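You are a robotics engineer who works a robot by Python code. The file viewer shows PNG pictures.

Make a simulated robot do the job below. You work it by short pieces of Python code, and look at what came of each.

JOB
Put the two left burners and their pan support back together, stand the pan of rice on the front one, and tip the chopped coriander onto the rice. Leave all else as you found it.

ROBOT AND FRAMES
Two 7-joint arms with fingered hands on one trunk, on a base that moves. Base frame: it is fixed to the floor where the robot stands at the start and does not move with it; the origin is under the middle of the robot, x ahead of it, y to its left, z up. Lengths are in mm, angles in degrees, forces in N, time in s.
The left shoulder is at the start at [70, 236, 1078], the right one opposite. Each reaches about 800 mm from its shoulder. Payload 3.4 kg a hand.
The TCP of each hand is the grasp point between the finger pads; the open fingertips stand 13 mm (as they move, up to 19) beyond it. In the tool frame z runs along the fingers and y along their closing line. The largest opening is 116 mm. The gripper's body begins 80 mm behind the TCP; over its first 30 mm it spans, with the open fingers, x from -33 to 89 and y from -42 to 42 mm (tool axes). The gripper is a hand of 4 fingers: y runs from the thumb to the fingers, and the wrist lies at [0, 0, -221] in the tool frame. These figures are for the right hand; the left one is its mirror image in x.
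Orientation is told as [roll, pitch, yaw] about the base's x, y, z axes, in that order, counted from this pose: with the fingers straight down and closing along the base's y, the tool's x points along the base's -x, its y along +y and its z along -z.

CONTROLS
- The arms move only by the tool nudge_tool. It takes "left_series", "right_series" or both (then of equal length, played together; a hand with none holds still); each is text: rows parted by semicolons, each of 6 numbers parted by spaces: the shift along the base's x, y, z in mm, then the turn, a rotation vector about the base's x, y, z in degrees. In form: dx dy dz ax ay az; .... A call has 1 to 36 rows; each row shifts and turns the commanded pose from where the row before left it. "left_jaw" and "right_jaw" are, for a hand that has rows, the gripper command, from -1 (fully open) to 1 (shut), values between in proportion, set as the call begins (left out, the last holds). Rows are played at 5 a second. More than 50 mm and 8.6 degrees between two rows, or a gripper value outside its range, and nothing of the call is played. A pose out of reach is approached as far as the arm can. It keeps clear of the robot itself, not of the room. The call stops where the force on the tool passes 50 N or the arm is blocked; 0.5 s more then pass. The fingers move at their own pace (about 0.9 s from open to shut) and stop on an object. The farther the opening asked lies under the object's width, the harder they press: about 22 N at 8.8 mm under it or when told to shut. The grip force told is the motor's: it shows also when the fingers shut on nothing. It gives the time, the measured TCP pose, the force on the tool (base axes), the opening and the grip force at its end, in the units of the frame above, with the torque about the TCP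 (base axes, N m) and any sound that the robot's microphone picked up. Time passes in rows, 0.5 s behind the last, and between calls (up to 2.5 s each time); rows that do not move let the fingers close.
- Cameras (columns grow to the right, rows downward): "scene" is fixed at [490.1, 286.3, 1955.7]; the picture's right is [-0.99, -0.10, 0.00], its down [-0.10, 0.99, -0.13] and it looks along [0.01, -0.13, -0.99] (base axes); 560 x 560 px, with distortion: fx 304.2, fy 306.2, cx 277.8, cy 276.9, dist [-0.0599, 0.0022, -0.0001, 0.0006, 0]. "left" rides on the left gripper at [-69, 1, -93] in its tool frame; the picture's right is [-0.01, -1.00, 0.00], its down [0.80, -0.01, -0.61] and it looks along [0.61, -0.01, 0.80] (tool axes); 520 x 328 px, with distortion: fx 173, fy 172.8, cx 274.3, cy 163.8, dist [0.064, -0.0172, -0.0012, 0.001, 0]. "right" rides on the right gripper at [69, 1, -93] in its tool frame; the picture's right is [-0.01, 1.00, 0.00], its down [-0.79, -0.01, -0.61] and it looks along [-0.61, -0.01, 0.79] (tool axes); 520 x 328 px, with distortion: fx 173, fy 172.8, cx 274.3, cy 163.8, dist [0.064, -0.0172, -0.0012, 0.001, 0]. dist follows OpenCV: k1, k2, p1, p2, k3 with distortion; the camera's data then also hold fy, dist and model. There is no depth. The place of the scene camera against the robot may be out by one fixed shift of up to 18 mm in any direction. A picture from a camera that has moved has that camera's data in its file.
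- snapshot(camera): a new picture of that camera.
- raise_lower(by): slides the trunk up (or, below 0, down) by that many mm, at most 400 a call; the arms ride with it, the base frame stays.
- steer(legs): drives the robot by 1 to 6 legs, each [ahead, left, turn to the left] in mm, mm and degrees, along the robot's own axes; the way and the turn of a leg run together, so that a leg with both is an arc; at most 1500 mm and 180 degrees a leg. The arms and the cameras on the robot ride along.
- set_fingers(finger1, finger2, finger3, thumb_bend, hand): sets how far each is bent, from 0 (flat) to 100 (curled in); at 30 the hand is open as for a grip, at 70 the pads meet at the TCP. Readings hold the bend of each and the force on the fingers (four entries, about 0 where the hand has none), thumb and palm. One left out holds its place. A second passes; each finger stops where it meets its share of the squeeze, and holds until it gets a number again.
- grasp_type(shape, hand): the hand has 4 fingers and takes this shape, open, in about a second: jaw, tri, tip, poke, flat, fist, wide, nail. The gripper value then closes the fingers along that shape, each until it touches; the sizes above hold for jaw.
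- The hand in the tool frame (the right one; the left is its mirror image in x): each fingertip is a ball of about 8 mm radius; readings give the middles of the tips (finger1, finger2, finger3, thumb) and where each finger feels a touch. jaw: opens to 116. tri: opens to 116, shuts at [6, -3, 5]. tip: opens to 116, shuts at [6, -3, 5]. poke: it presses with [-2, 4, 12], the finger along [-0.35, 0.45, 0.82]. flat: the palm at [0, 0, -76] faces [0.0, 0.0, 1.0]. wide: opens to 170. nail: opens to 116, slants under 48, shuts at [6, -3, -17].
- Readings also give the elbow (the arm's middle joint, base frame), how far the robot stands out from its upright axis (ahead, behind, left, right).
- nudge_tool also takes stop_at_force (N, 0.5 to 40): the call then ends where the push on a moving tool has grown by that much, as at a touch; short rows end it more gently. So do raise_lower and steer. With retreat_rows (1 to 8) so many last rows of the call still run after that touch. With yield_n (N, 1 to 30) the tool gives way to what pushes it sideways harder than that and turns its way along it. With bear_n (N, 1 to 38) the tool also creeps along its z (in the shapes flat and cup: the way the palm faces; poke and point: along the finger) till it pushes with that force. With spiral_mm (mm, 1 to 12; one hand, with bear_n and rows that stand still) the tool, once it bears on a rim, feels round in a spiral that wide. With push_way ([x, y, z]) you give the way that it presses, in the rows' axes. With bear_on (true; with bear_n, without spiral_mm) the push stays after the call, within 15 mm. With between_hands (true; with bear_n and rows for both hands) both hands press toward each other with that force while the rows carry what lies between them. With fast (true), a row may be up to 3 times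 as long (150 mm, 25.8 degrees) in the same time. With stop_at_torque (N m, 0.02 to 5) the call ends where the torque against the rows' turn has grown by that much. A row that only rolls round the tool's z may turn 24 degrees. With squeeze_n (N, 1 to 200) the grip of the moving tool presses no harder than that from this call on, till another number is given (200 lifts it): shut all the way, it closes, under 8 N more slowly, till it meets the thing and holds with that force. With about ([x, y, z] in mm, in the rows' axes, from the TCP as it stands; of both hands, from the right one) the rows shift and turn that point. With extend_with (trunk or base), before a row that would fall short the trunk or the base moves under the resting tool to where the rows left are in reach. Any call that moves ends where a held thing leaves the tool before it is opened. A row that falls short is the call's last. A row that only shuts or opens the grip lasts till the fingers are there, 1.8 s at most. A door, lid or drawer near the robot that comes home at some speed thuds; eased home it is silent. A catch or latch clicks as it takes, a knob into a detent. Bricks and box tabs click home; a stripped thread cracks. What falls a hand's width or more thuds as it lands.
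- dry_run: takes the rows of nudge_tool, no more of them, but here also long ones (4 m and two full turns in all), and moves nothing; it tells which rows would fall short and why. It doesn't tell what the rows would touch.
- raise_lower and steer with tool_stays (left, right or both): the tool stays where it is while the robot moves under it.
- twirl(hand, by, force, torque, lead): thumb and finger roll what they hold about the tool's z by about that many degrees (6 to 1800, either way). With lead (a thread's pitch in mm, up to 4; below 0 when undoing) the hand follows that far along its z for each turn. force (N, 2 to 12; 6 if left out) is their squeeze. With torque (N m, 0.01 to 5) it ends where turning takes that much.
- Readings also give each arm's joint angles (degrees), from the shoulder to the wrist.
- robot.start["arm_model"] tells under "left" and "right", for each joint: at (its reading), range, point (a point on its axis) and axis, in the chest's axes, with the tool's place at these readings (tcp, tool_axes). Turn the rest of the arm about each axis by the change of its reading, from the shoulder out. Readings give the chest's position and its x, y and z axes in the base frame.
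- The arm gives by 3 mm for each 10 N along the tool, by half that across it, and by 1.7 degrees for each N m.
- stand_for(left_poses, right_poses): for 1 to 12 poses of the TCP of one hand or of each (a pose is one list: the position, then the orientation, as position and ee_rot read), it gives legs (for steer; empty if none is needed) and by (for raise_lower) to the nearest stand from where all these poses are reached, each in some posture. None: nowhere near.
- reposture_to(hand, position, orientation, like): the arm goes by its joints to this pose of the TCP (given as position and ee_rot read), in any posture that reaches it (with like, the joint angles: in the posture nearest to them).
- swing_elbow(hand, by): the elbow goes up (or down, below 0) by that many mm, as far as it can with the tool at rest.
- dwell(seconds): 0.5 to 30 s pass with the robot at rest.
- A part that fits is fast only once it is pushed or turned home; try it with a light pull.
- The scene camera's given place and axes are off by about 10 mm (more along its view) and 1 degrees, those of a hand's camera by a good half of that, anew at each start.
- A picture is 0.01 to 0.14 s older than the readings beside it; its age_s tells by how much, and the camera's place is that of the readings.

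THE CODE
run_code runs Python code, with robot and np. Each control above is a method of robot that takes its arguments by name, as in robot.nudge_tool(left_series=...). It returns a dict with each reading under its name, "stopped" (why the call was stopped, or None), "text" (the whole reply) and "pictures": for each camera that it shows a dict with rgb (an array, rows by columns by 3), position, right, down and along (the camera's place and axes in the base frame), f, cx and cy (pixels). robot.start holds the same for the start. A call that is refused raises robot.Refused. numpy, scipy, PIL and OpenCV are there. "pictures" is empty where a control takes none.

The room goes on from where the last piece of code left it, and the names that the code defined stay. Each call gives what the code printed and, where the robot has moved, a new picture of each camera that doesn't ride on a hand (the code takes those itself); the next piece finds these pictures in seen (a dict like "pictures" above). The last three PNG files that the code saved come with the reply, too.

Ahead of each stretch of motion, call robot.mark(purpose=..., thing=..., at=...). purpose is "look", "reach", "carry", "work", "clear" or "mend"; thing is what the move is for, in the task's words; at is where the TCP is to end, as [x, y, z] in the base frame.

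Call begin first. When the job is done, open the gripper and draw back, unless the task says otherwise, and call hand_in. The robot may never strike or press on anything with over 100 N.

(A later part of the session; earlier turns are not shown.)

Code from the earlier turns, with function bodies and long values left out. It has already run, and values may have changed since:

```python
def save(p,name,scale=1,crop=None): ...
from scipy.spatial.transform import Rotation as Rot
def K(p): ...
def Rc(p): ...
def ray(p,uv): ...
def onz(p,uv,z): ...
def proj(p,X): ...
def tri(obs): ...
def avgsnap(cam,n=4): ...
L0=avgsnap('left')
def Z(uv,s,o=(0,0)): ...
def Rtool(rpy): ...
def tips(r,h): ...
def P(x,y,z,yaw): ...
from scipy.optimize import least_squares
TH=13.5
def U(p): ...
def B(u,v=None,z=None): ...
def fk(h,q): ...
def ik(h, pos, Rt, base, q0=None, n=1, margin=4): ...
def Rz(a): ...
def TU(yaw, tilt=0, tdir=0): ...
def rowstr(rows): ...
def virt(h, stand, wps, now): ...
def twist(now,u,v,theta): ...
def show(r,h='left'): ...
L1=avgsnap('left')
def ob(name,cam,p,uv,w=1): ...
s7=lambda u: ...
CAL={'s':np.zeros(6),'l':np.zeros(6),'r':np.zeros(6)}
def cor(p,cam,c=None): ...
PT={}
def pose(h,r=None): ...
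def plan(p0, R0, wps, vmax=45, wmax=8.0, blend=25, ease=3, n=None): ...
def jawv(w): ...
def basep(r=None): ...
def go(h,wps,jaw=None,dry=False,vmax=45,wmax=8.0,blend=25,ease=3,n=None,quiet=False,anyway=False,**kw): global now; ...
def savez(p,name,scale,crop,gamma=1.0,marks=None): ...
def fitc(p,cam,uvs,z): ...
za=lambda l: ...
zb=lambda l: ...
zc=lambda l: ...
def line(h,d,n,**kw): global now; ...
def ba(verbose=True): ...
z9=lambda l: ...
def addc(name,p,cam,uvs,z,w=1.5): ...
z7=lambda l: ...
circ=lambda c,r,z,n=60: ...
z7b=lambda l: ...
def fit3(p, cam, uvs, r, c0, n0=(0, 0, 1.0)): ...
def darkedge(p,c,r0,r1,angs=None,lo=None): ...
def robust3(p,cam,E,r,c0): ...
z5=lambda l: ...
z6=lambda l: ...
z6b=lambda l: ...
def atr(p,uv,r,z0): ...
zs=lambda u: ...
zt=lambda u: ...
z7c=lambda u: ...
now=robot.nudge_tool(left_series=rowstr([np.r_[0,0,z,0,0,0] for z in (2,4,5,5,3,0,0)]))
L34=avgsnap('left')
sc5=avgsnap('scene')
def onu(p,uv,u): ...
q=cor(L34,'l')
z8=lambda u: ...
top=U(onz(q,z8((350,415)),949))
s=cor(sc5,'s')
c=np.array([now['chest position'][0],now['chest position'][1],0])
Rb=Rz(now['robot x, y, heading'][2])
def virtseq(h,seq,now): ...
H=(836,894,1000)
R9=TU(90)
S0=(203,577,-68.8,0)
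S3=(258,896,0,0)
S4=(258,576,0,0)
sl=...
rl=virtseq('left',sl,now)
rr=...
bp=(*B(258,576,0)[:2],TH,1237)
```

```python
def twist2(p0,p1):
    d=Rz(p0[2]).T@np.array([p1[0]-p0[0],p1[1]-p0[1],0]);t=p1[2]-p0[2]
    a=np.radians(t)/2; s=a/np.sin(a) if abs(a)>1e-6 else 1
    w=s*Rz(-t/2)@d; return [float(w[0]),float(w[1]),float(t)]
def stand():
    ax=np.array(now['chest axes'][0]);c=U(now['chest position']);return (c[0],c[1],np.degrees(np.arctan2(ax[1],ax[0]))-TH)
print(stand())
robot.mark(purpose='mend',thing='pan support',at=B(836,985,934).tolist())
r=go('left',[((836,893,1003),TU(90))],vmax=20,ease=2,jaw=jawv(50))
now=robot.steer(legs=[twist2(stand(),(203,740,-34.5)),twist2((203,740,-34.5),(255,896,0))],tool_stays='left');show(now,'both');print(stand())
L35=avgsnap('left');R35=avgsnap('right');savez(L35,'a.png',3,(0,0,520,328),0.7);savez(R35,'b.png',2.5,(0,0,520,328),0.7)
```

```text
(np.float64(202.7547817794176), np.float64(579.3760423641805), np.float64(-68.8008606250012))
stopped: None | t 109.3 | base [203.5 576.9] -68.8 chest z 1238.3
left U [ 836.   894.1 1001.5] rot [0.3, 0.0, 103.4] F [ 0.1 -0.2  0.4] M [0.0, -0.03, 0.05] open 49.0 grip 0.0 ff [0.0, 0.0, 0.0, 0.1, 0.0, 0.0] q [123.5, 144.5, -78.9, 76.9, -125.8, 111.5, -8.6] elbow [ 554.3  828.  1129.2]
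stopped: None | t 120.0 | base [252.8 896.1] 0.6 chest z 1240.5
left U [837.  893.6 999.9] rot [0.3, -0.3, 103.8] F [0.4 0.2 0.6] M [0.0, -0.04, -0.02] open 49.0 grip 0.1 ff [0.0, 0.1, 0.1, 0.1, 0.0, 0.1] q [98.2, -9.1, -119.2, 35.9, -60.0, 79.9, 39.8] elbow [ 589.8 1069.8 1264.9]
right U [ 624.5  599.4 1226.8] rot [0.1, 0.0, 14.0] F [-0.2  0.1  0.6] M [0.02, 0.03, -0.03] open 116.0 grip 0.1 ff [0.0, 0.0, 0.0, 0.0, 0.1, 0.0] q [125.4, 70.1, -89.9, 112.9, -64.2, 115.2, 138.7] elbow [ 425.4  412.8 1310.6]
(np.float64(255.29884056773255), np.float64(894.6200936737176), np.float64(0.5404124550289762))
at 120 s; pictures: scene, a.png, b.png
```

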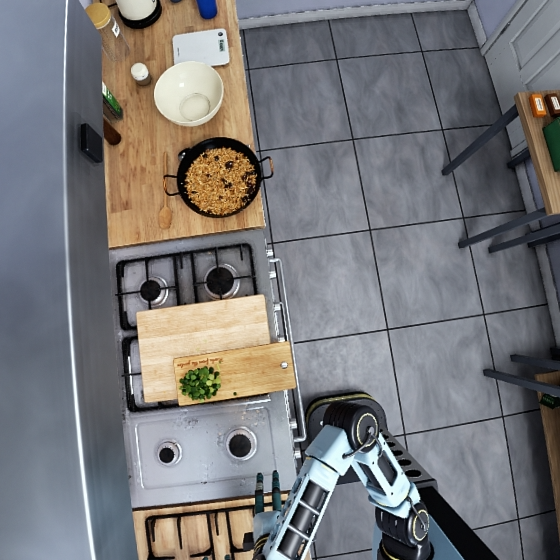

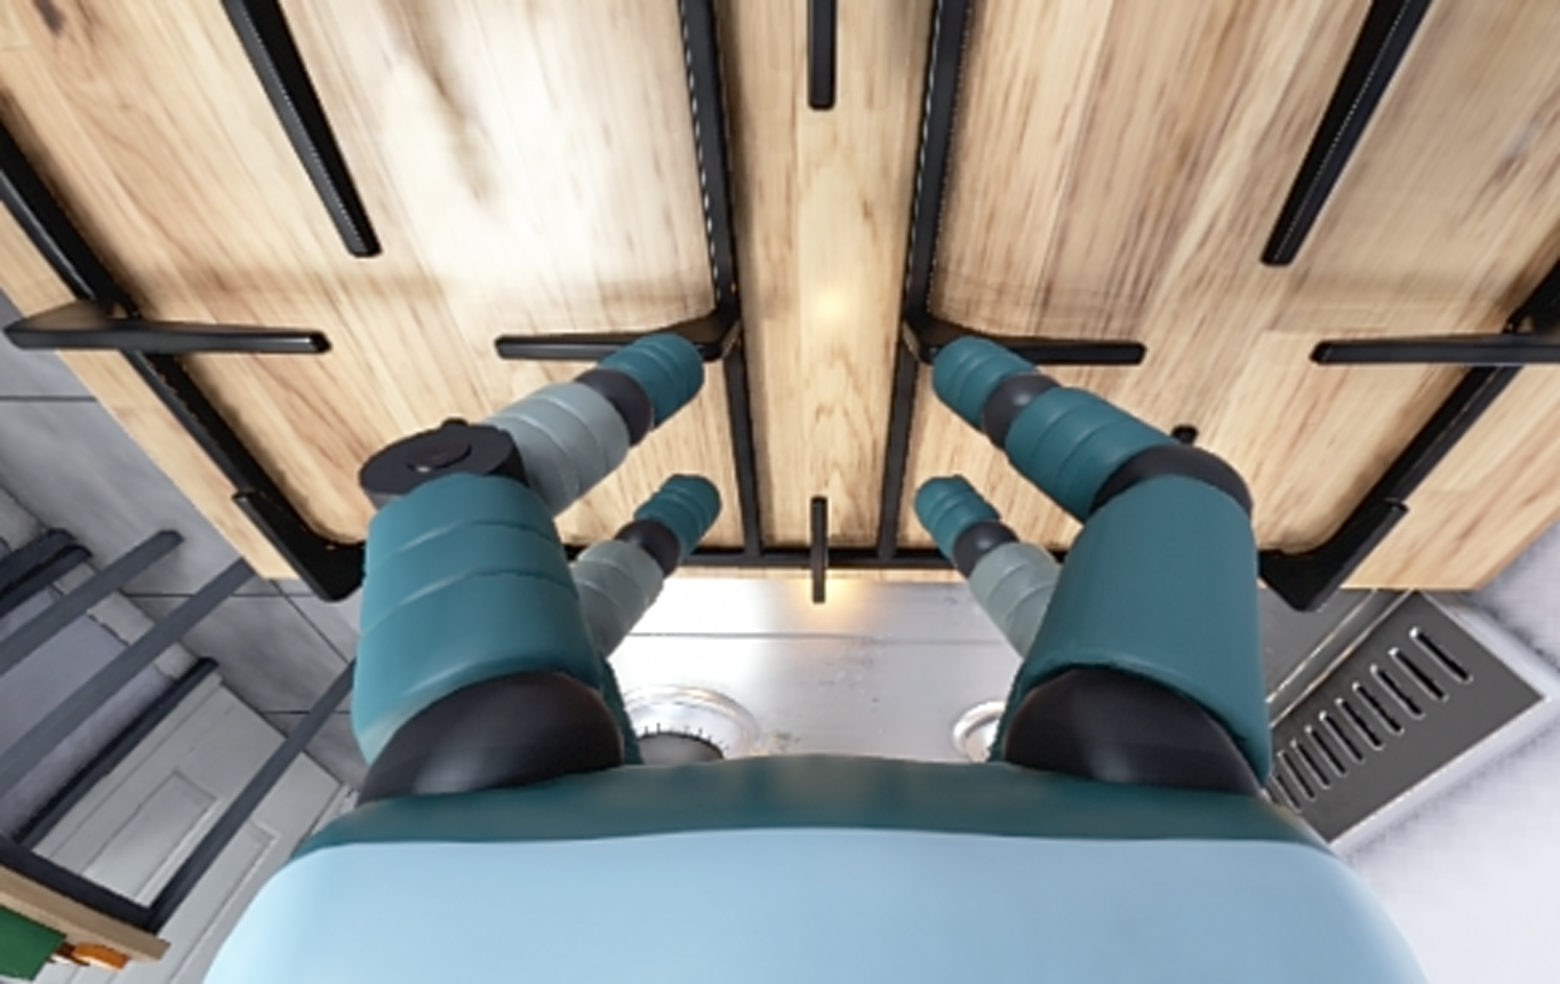

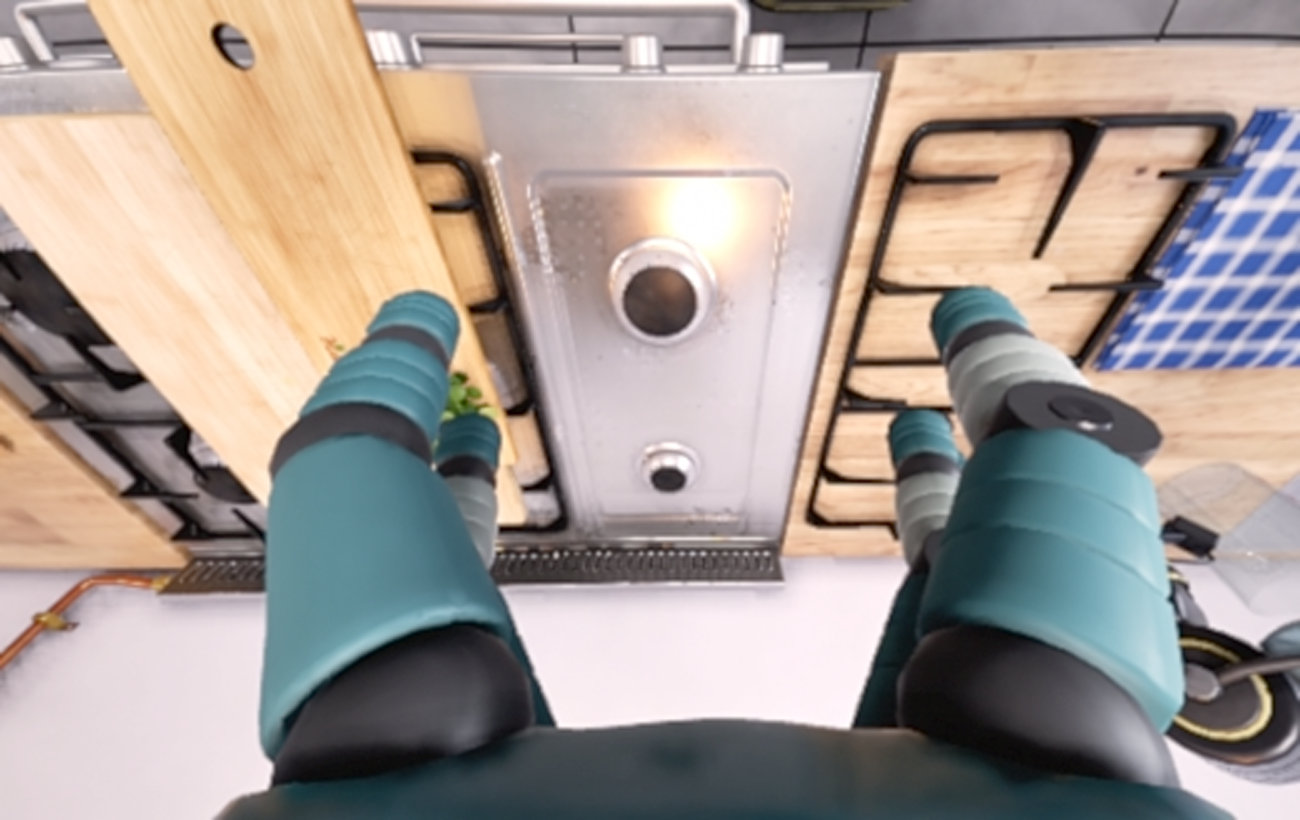

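```python
tr=tips(now,'right');print([U(t) for t in tr],(proj(R35,tr)+.5)*2.5)
FIXR=[(R35,B(734.5,574.8,920),Z((659,300),2.5),2),(R35,B(982.6,577,920),Z((666,478),2.5),2),(R35,B(554.4,324.1,966.8),Z((233,46),2.5),1),(R35,B(PT['bFR'][0],258,956.5),None,0)][:3]
pr=(proj(R35,tr)+.5)*2.5;obs=np.array([(428,322),(474,436),(962,317),(914,435)])
for t,u in zip(tr,pr): FIXR.append((R35,t,Z(obs[np.argmin(np.linalg.norm(obs-u,axis=1))],2.5),1))
def calr():
    def f(x): return np.concatenate([x/[5,5,8,.6,.6,.6]]+[w*(proj(cor(p,'r',x),X)[0]-uv) for p,X,uv,w in FIXR])
    s=least_squares(f,CAL['r'],loss='soft_l1');CAL['r']=s.x;print(np.round(s.x,2).tolist(),np.round(s.fun[6:],1))
calr()
q=cor(L35,'l')
T=np.array([U(onz(q,Z(a,3),948))[:2] for a in [(1143,354),(1314,353),(497,350),(329,345),(820,497),(822,108),(366,254),(1277,265)]]);print(T)
cu=T[[4,5],0].mean();cv=T[[4,5],1].mean();print(cu,cv,T[:4].mean(0))
def go2(wl,wr,jl=None,jr=None,dry=False,vmax=45,wmax=8.0,blend=25,ease=3,quiet=False,**kw):
    global now
    a=plan(*pose('left'),wl,vmax,wmax,blend,ease);b=plan(*pose('right'),wr,vmax,wmax,blend,ease);n=max(len(a),len(b))
    a=plan(*pose('left'),wl,vmax,wmax,blend,ease,n);b=plan(*pose('right'),wr,vmax,wmax,blend,ease,n)
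    A=dict(left_series=rowstr(a),right_series=rowstr(b));d=robot.dry_run(**A);ok='every row is in reach' in d['text'] and 'short' not in d['text']
    if dry or not ok: print(n,'rows',d['text']);return None
    if jl is not None:A['left_jaw']=jl
    if jr is not None:A['right_jaw']=jr
    now=robot.nudge_tool(**A,**kw)
    if not quiet: show(now,'both')
    return now
r=go2([((cu,cv+89,985),TU(90)),((cu,cv+89,975),None)],[((800,770,1060),TU(90)),((cu,cv-89,1010),None),((cu,cv-89,975),None)],jl=jawv(34),jr=jawv(34),vmax=38)
if r: L36=avgsnap('left');R36=avgsnap('right');savez(L36,'a.png',4,(110,0,440,260),0.6);savez(R36,'b.png',4,(110,0,440,260),0.6)
```

```text
[array([ 605. ,  665.9, 1221.6]), array([ 643.1,  665.5, 1221.8]), array([ 644.6,  533.3, 1221.4]), array([ 606.2,  531.9, 1221.8])] [[960.4 331.9]
 [909.  448.3]
 [467.4 451.2]
 [412.3 336.7]]
[0.0, 0.0, -0.0, -0.0, -0.0, 0.0] [ 1.8  8.4  2.7  5.7  1.4  6.  -0.6  5.9 -2.   5.3 -2.6  6.1 -6.3  5.9]
[[935.9 894.9]
 [985.3 895. ]
 [738.8 893.5]
 [690.3 893.5]
 [837.8 837.9]
 [837.4 954.2]
 [714.5 919.5]
 [961.2 919.9]]
837.5963848763724 896.0764690347376 [837.6 894.2]
stopped: None | t 124.8 | base [252.8 896.1] 0.6 chest z 1239.1
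left U [835.7 986.  977.4] rot [0.0, 0.3, 103.4] F [ 0.9 -0.2 -0.1] M [-0.01, 0.02, 0.02] open 33.5 grip 0.1 ff [0.1, 0.1, 0.0, 0.0, 0.1, 0.0] q [101.6, 9.8, -121.5, 58.2, -63.5, 71.9, 40.4] elbow [ 593.4 1156.  1280.7]
right U [835.9 808.6 975.9] rot [-0.3, 0.2, 103.6] F [-0.5  0.3  0.4] M [-0.0, 0.03, 0.05] open 34.4 grip 0.1 ff [0.0, 0.1, 0.0, 0.1, 0.1, 0.0] q [89.9, 15.6, -98.1, 60.2, -86.5, 82.8, 44.9] elbow [ 598.8  616.5 1233.5]
at 125 s; pictures: scene, a.png, b.png
```

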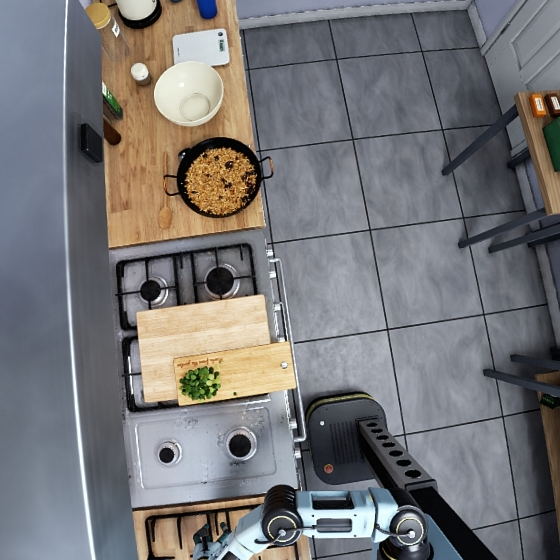

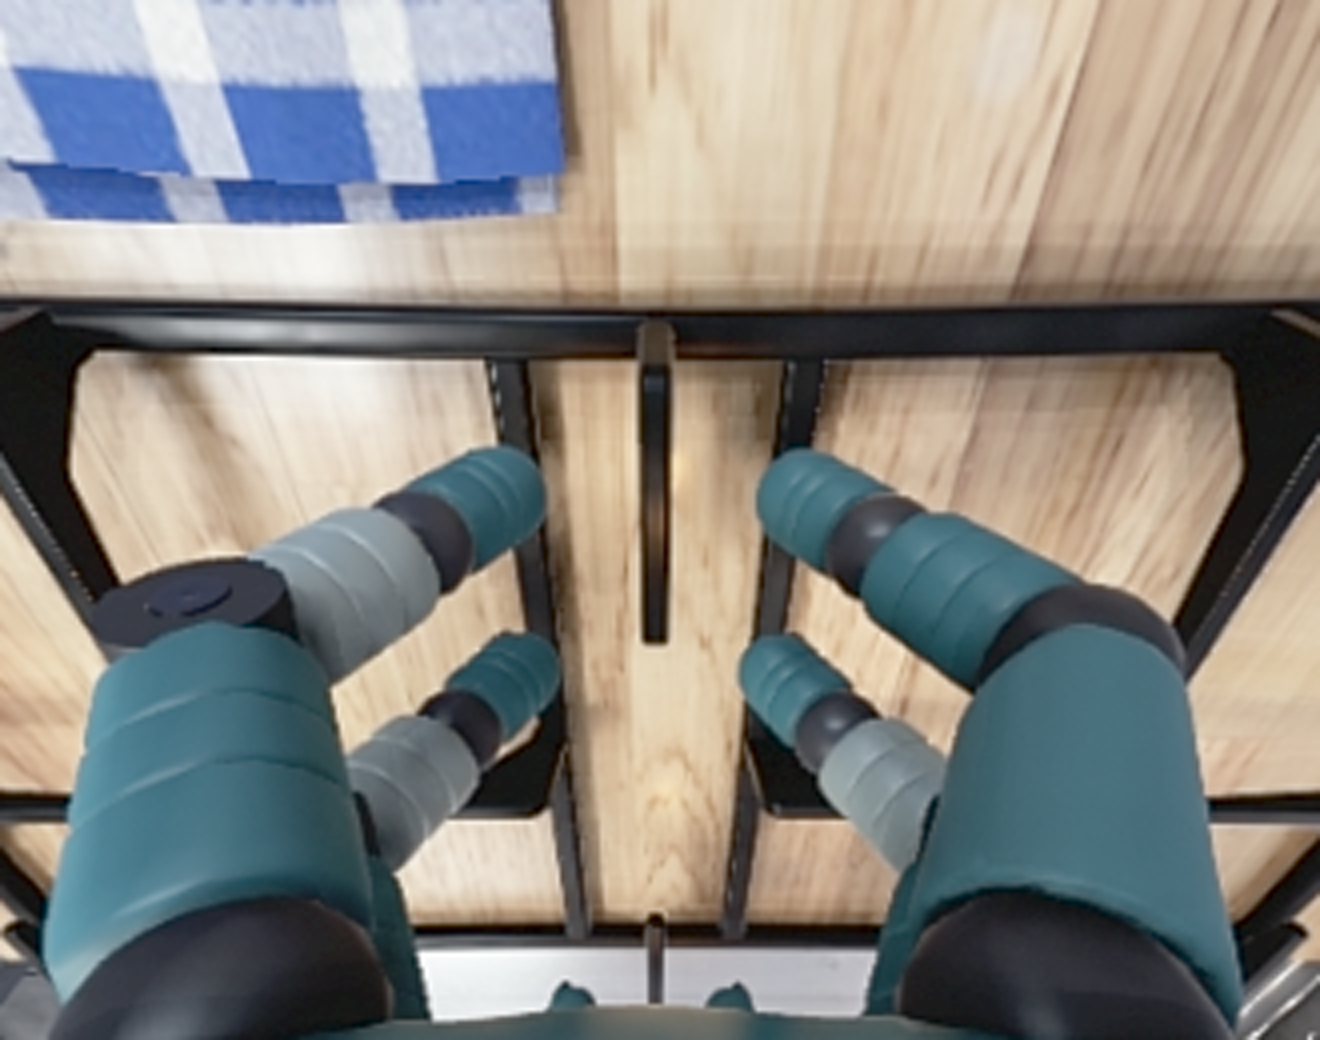

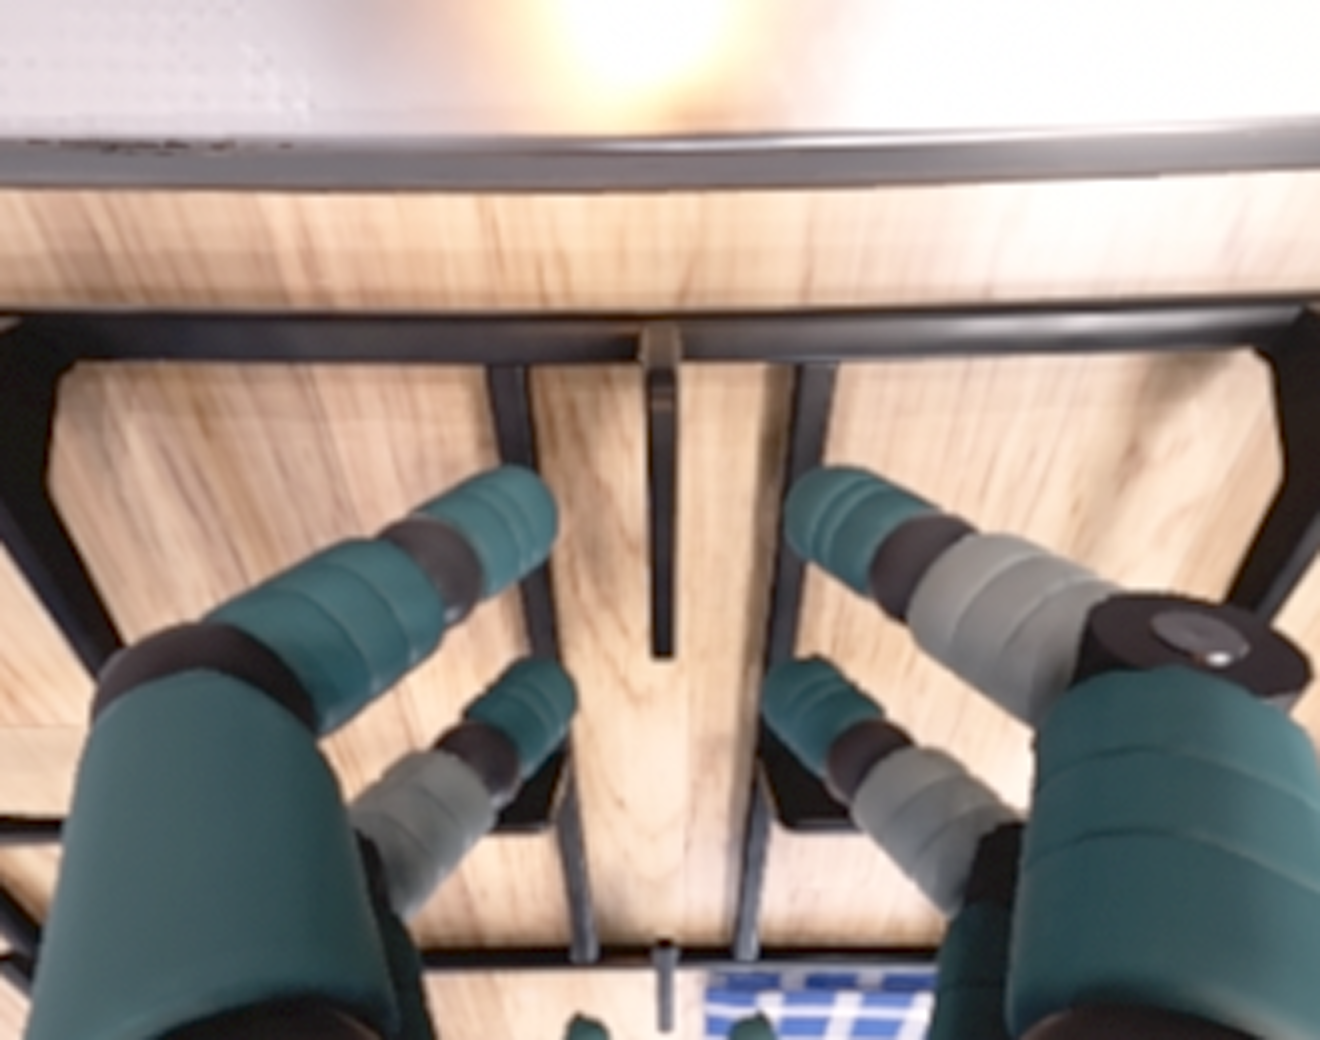

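```python
z4=lambda u:Z(u,4,(110,0))
FIXR+=[(R36,B(837.7,837.5,948),z4((662,658)),1),(R36,B(837.5,954.2,948),z4((665,942)),1)]
CAL['r']=np.zeros(6);calr()
q=cor(L36,'l');print('left cam',[U(onz(q,z4(a),z)) for a,z in [((655,644),948),((655,914),948),((655,368),948),((580,300),916),((580,354),920)]])
q=cor(R36,'r');print('right cam',[U(onz(q,z4(a),z)) for a,z in [((662,658),948),((665,942),948),((661,370),948),((580,312),916),((580,364),920)]])
r=go2([((837,984.8,941),TU(90))],[((837.3,806.8,941),TU(90))],vmax=14,ease=2,quiet=True)
d=[np.r_[0,0,-1.2,0,0,0]]*8
now=robot.nudge_tool(left_series=rowstr(d),right_series=rowstr(d),stop_at_force=2.5);show(now,'both')
L37=avgsnap('left');R37=avgsnap('right');savez(L37,'a.png',5,(150,60,400,260),0.6);savez(R37,'b.png',5,(150,60,400,260),0.6)
```

```text
[-4.15, 2.9, -2.4, -0.64, 0.74, -0.03] [ 0.7  2.3  0.8 -0.3 -0.6  0.   0.8  0.2 -1.1 -0.8  1.8  0.  -0.4 -0.4
 -0.6  1.1 -1.3 -0.3]
left cam [array([836.9, 955.3, 948. ]), array([837.2, 842.6, 948. ]), array([ 836.7, 1016.7,  948. ]), array([ 821. , 1020.9,  916. ]), array([ 820.7, 1011.5,  920. ])]
right cam [array([837.1, 836.2, 948. ]), array([835.8, 954.9, 948. ]), array([837.5, 773.9, 948. ]), array([853.8, 771.6, 916. ]), array([854.1, 780.5, 920. ])]
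stopped: stopped in row 8 (left hand): the force on the tool changed by as much as was asked; the commanded pose now lies on the row's line, as far along as the tool got | t 128.3 | base [252.8 896.1] 0.6 chest z 1239.0
left U [836.8 985.1 934.6] rot [0.2, -0.1, 103.5] F [-0.  -0.1  0.8] M [0.05, 0.02, -0.04] open 33.4 grip 0.1 ff [0.0, 0.2, 0.0, 0.0, 0.1, 0.0] q [96.6, 7.7, -122.5, 54.5, -65.1, 69.2, 39.7] elbow [ 595.2 1149.  1256.5]
right U [837.4 807.7 936.3] rot [0.4, 0.1, 103.6] F [-0.3  0.3  0.9] M [-0.03, -0.0, -0.01] open 34.4 grip 0.0 ff [0.0, 0.1, 0.0, 0.0, 0.0, 0.0] q [85.9, 13.8, -99.2, 56.1, -87.6, 79.5, 42.9] elbow [ 600.7  627.  1217.1]
at 128 s; pictures: scene, a.png, b.png
```

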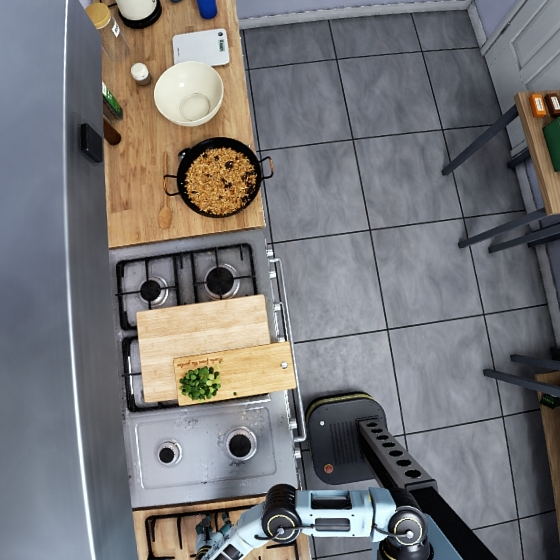

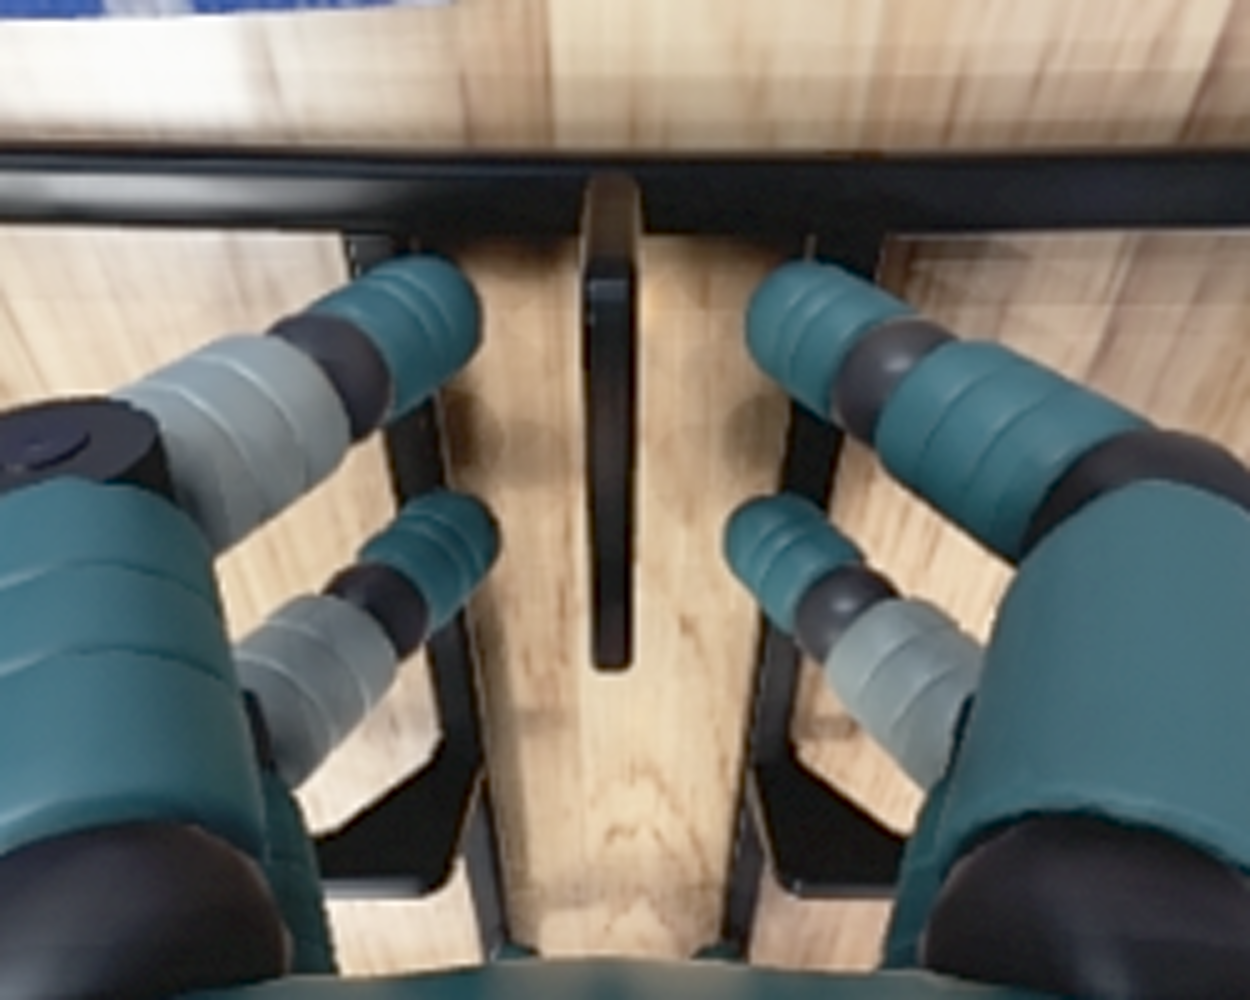

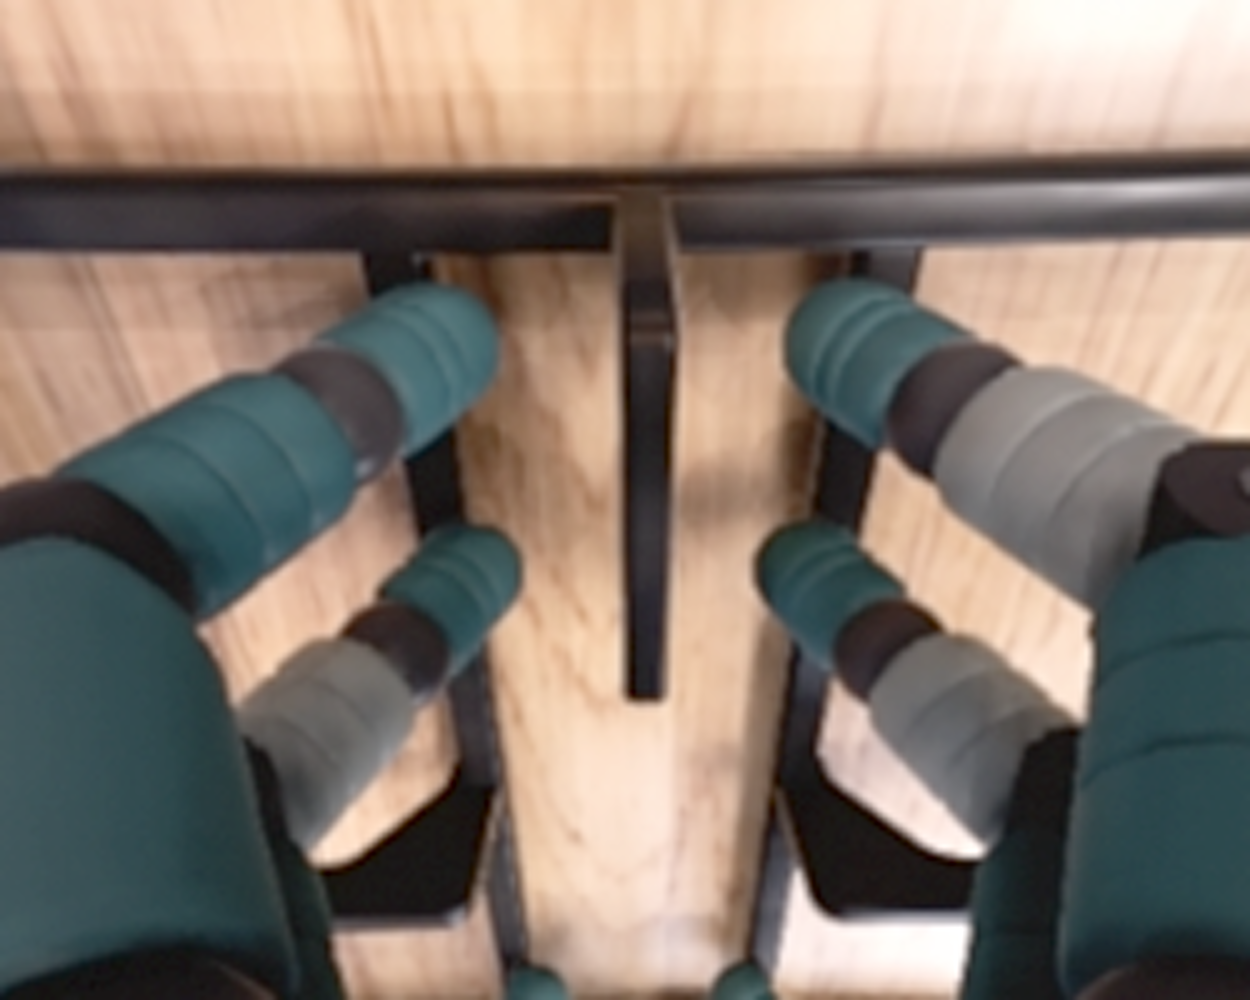

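```python
z0=[np.zeros(6)]*4
now=robot.nudge_tool(left_series=rowstr([np.r_[0,0,.3,0,0,0]]+z0),right_series=rowstr([np.r_[0,0,-.8,0,0,0]]+z0),left_jaw=1,right_jaw=1,squeeze_n=200);show(now,'both');print(now['left_fingertips'],now['right_fingertips'])
```

```text
stopped: None | t 131.5 | base [252.8 896.1] 0.6 chest z 1239.4
left U [837.9 986.2 933.9] rot [0.2, -0.5, 103.4] F [ 2.5 -1.  -1.1] M [0.15, 0.01, 0.02] open 0.0 grip 22.4 ff [23.3, 0.0, 0.1, 0.1, 24.0, 0.0] q [96.9, 7.9, -122.8, 55.3, -65.4, 69.0, 40.2] elbow [ 596.5 1152.5 1258.3]
right U [838.6 807.5 934. ] rot [0.4, 0.8, 103.8] F [1.  1.6 0.3] M [-0.37, -0.05, 0.11] open 3.9 grip 22.4 ff [20.7, 16.9, 15.0, 0.0, 23.8, 0.0] q [85.8, 13.7, -99.6, 56.5, -88.1, 79.5, 43.2] elbow [ 596.   625.1 1213.2]
  > left_mean force: [1.07, -0.98, -0.25]
  > left_touch: [[-18.7, 4.1, 4.0], -, -, [-18.1, -3.1, 3.2]]
  > right_mean force: [0.9, 2.11, -0.19]
  > right_touch: [[18.9, 4.2, 2.0], [-18.3, 4.4, -6.7], [-17.9, -2.2, -7.9], [18.6, -1.6, 3.2]]
[[-19.4, 8.6, 3.6], [19.4, 2.9, 4.5], [18.9, -3.0, 2.6], [-17.4, -6.7, 3.7]] [[18.3, 9.1, 2.1], [-18.4, 3.0, 2.8], [-19.1, -1.2, 1.2], [18.6, -7.1, 3.6]]
at 132 s; pictures: scene
```

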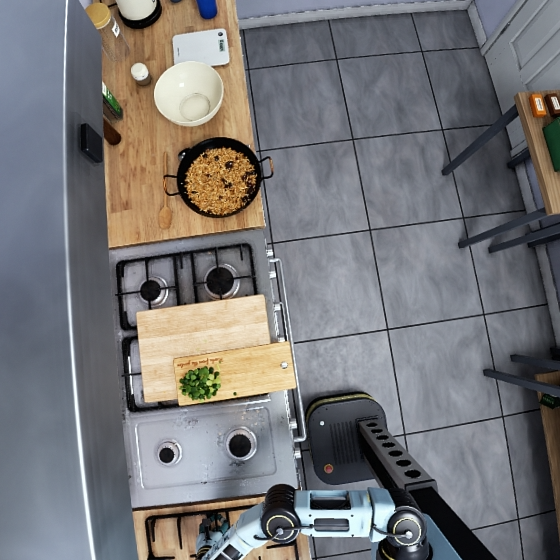

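```python
robot.mark(purpose='carry',thing='pan support',at=B(858.5,665,921).tolist())
d=[np.r_[0,0,z,0,0,0] for z in (1.5,3,4,4,2.5,0,0,0)]
now=robot.nudge_tool(left_series=rowstr(d),right_series=rowstr(d));show(now,'both')
L38=avgsnap('left');R38=avgsnap('right');savez(L38,'a.png',3,(0,0,520,328),0.6);savez(R38,'b.png',3,(0,0,520,328),0.6)
```

```text
stopped: None | t 133.9 | base [252.8 896.1] 0.6 chest z 1239.1
left U [837.6 987.2 946.6] rot [0.4, -0.3, 103.5] F [ -0.5   2.5 -10.1] M [0.02, 0.01, -0.01] open 0.0 grip 21.9 ff [21.4, 0.0, 0.1, 0.0, 21.8, 0.0] q [98.5, 8.9, -122.2, 57.0, -65.1, 69.9, 40.6] elbow [ 593.9 1151.6 1267. ]
right U [836.6 808.1 949.3] rot [0.4, 1.0, 103.7] F [  0.4  -1.  -15.2] M [-0.42, -0.02, 0.03] open 3.3 grip 21.6 ff [20.7, 18.1, 16.5, 0.0, 21.8, 0.0] q [87.6, 14.7, -99.1, 58.9, -87.7, 81.1, 44.5] elbow [ 597.7  618.2 1221.6]
  > left_mean force: [0.64, 0.21, -10.81]
  > left_touch: [[-19.1, 4.3, 4.8], -, -, [-18.4, -2.8, 3.7]]
  > right_mean force: [-0.46, -0.23, -14.64]
  > right_touch: [[19.0, 4.4, 1.8], [-17.7, 3.5, -6.3], [-17.6, -1.5, -5.8], [19.1, -1.6, 2.6]]
at 134 s; pictures: scene, a.png, b.png
```

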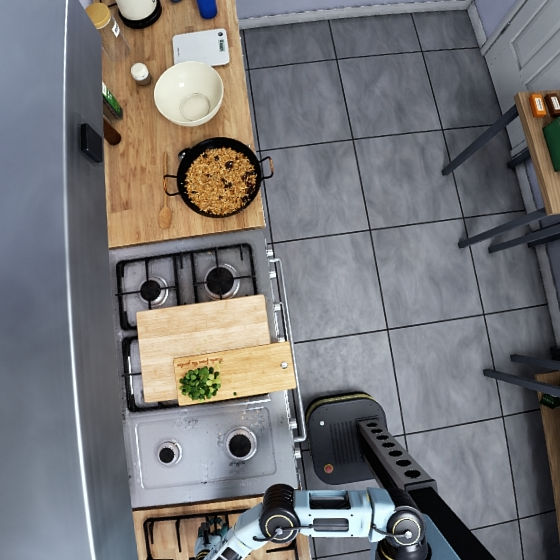

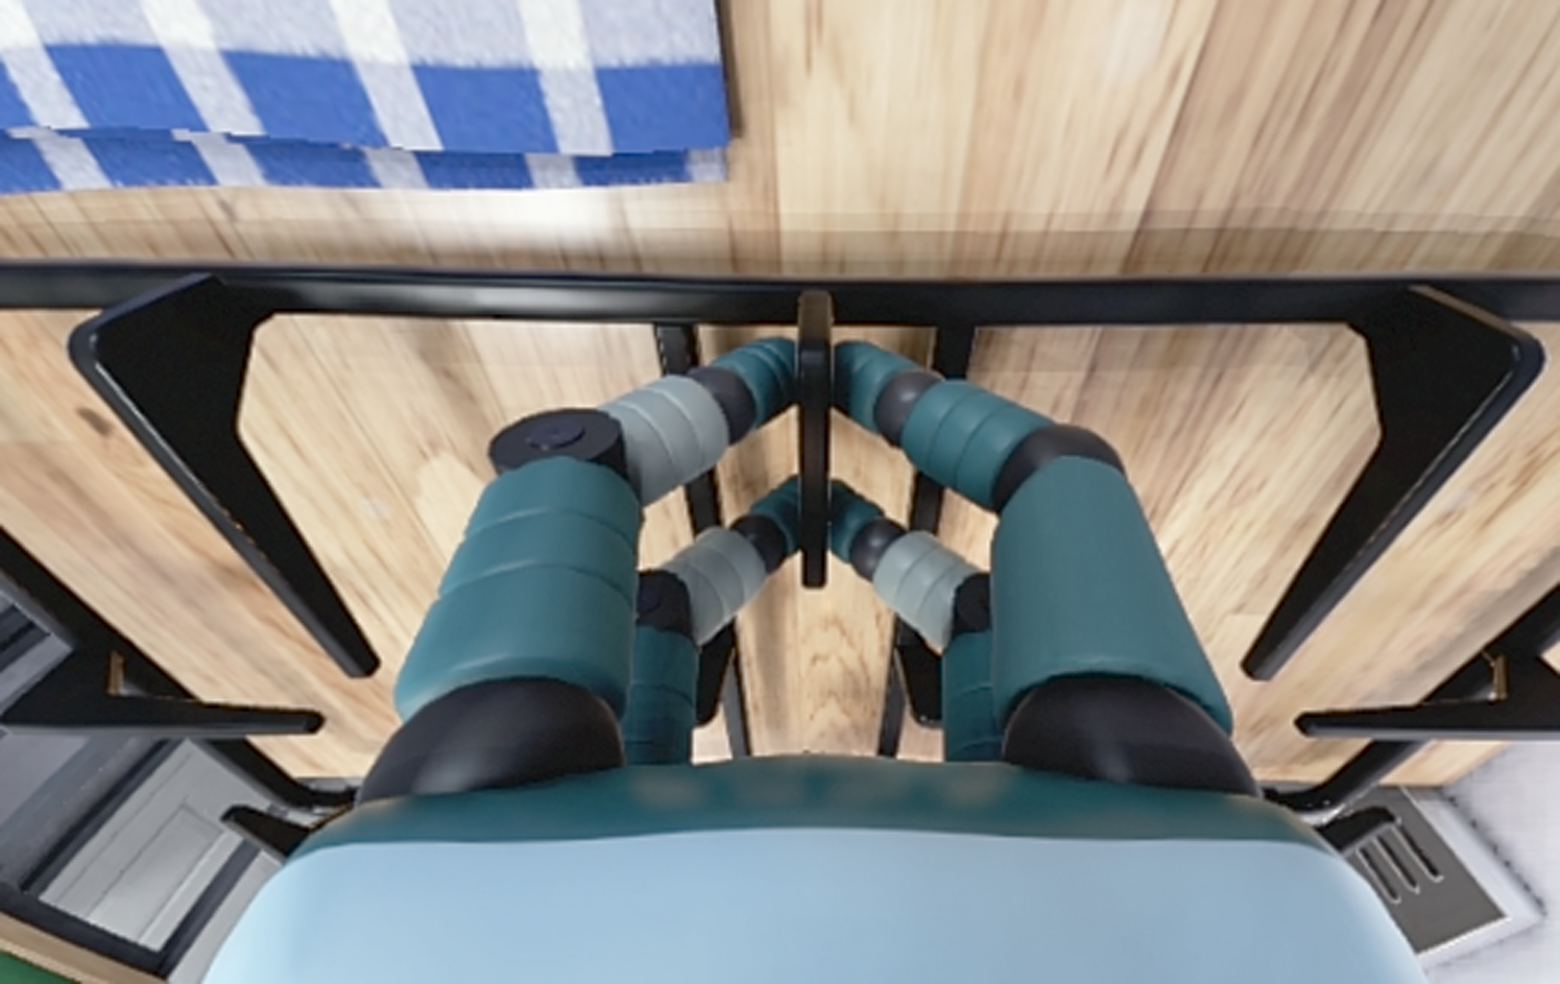

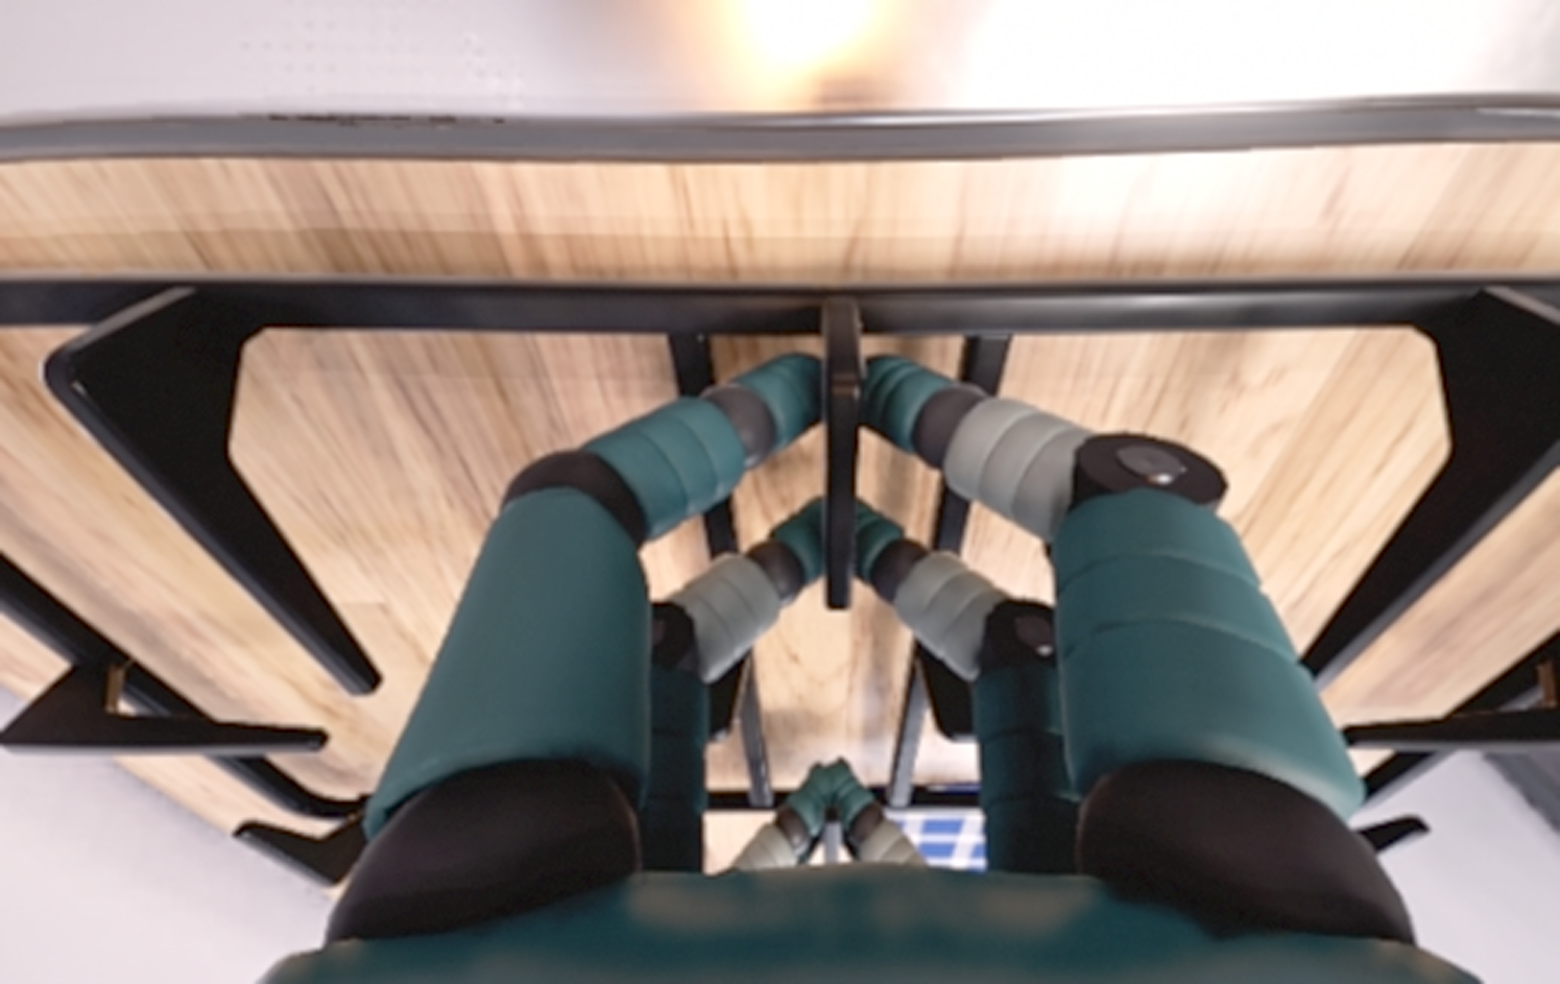

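```python
d=[np.r_[B(21*w,0,36*w),0,0,0] for w in (.08,.2,.24,.24,.16,.08)]
now=robot.nudge_tool(left_series=rowstr(d),right_series=rowstr(d));show(now,'both')
if not now['stopped'] and now['left_force'][2]+now['right_force'][2]<-20:
    s=stand();mid=(pose('left')[0]+pose('right')[0])/2
    now=robot.steer(legs=[twist2(s,(s[0],s[1]+576-mid[1],s[2]))]);show(now,'both');print(stand())
L39=avgsnap('left',2);R39=avgsnap('right',2);savez(L39,'a.png',3,(0,0,520,328),0.7);savez(R39,'b.png',3,(0,0,520,328),0.7)
```

```text
stopped: None | t 136.2 | base [252.8 896.1] 0.6 chest z 1239.1
left U [858.5 985.6 985.4] rot [0.3, -0.3, 103.5] F [  1.8   2.5 -10.8] M [0.11, -0.02, 0.06] open 0.0 grip 22.5 ff [21.6, 0.0, 0.1, 0.0, 20.5, 0.0] q [99.7, 5.8, -119.9, 48.2, -63.3, 76.1, 36.0] elbow [ 595.8 1136.2 1271.7]
right U [859.2 807.  985.5] rot [0.4, 0.2, 103.6] F [ -0.7  -0.9 -14.8] M [-0.39, -0.07, 0.11] open 3.3 grip 21.8 ff [20.4, 18.6, 16.0, 0.1, 22.3, 0.0] q [90.1, 11.1, -96.9, 50.1, -85.5, 84.9, 39.3] elbow [ 598.1  637.5 1237. ]
  > left_touch: [[-19.2, 4.4, 5.7], -, -, [-18.7, -3.2, 3.9]]
  > right_touch: [[18.9, 3.8, 1.8], [-17.9, 4.0, -5.5], [-18.5, -2.6, -5.7], [19.0, -1.7, 2.8]]
stopped: None | t 139.0 | base [252.2 569.3] 0.6 chest z 1239.9
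left U [858.3 656.3 984.5] rot [0.2, -0.3, 103.5] F [ 0.6  1.6 -9.1] M [0.15, 0.04, 0.09] open 0.0 grip 22.1 ff [22.2, 0.1, 0.0, 0.1, 20.8, 0.1] q [99.8, 6.0, -119.9, 48.7, -63.4, 75.8, 36.3] elbow [ 596.1  809.8 1269.7]
right U [858.8 478.5 985.5] rot [0.4, 0.2, 103.5] F [ -1.3  -1.2 -14.6] M [-0.43, -0.05, 0.13] open 3.3 grip 22.4 ff [20.7, 18.5, 16.4, 0.0, 22.2, 0.1] q [90.2, 11.1, -96.9, 50.1, -85.5, 84.9, 39.3] elbow [ 599.5  311.  1239.6]
  > left_touch: [[-18.1, 4.7, 5.1], -, -, [-18.6, -2.9, 4.1]]
  > right_touch: [[19.2, 3.4, 2.3], [-17.7, 4.4, -6.0], [-18.4, -1.6, -5.5], [19.9, -2.2, 2.1]]
(np.float64(262.2443352178673), np.float64(564.5796565996147), np.float64(0.4514761811693315))
at 139 s; pictures: scene, a.png, b.png
```

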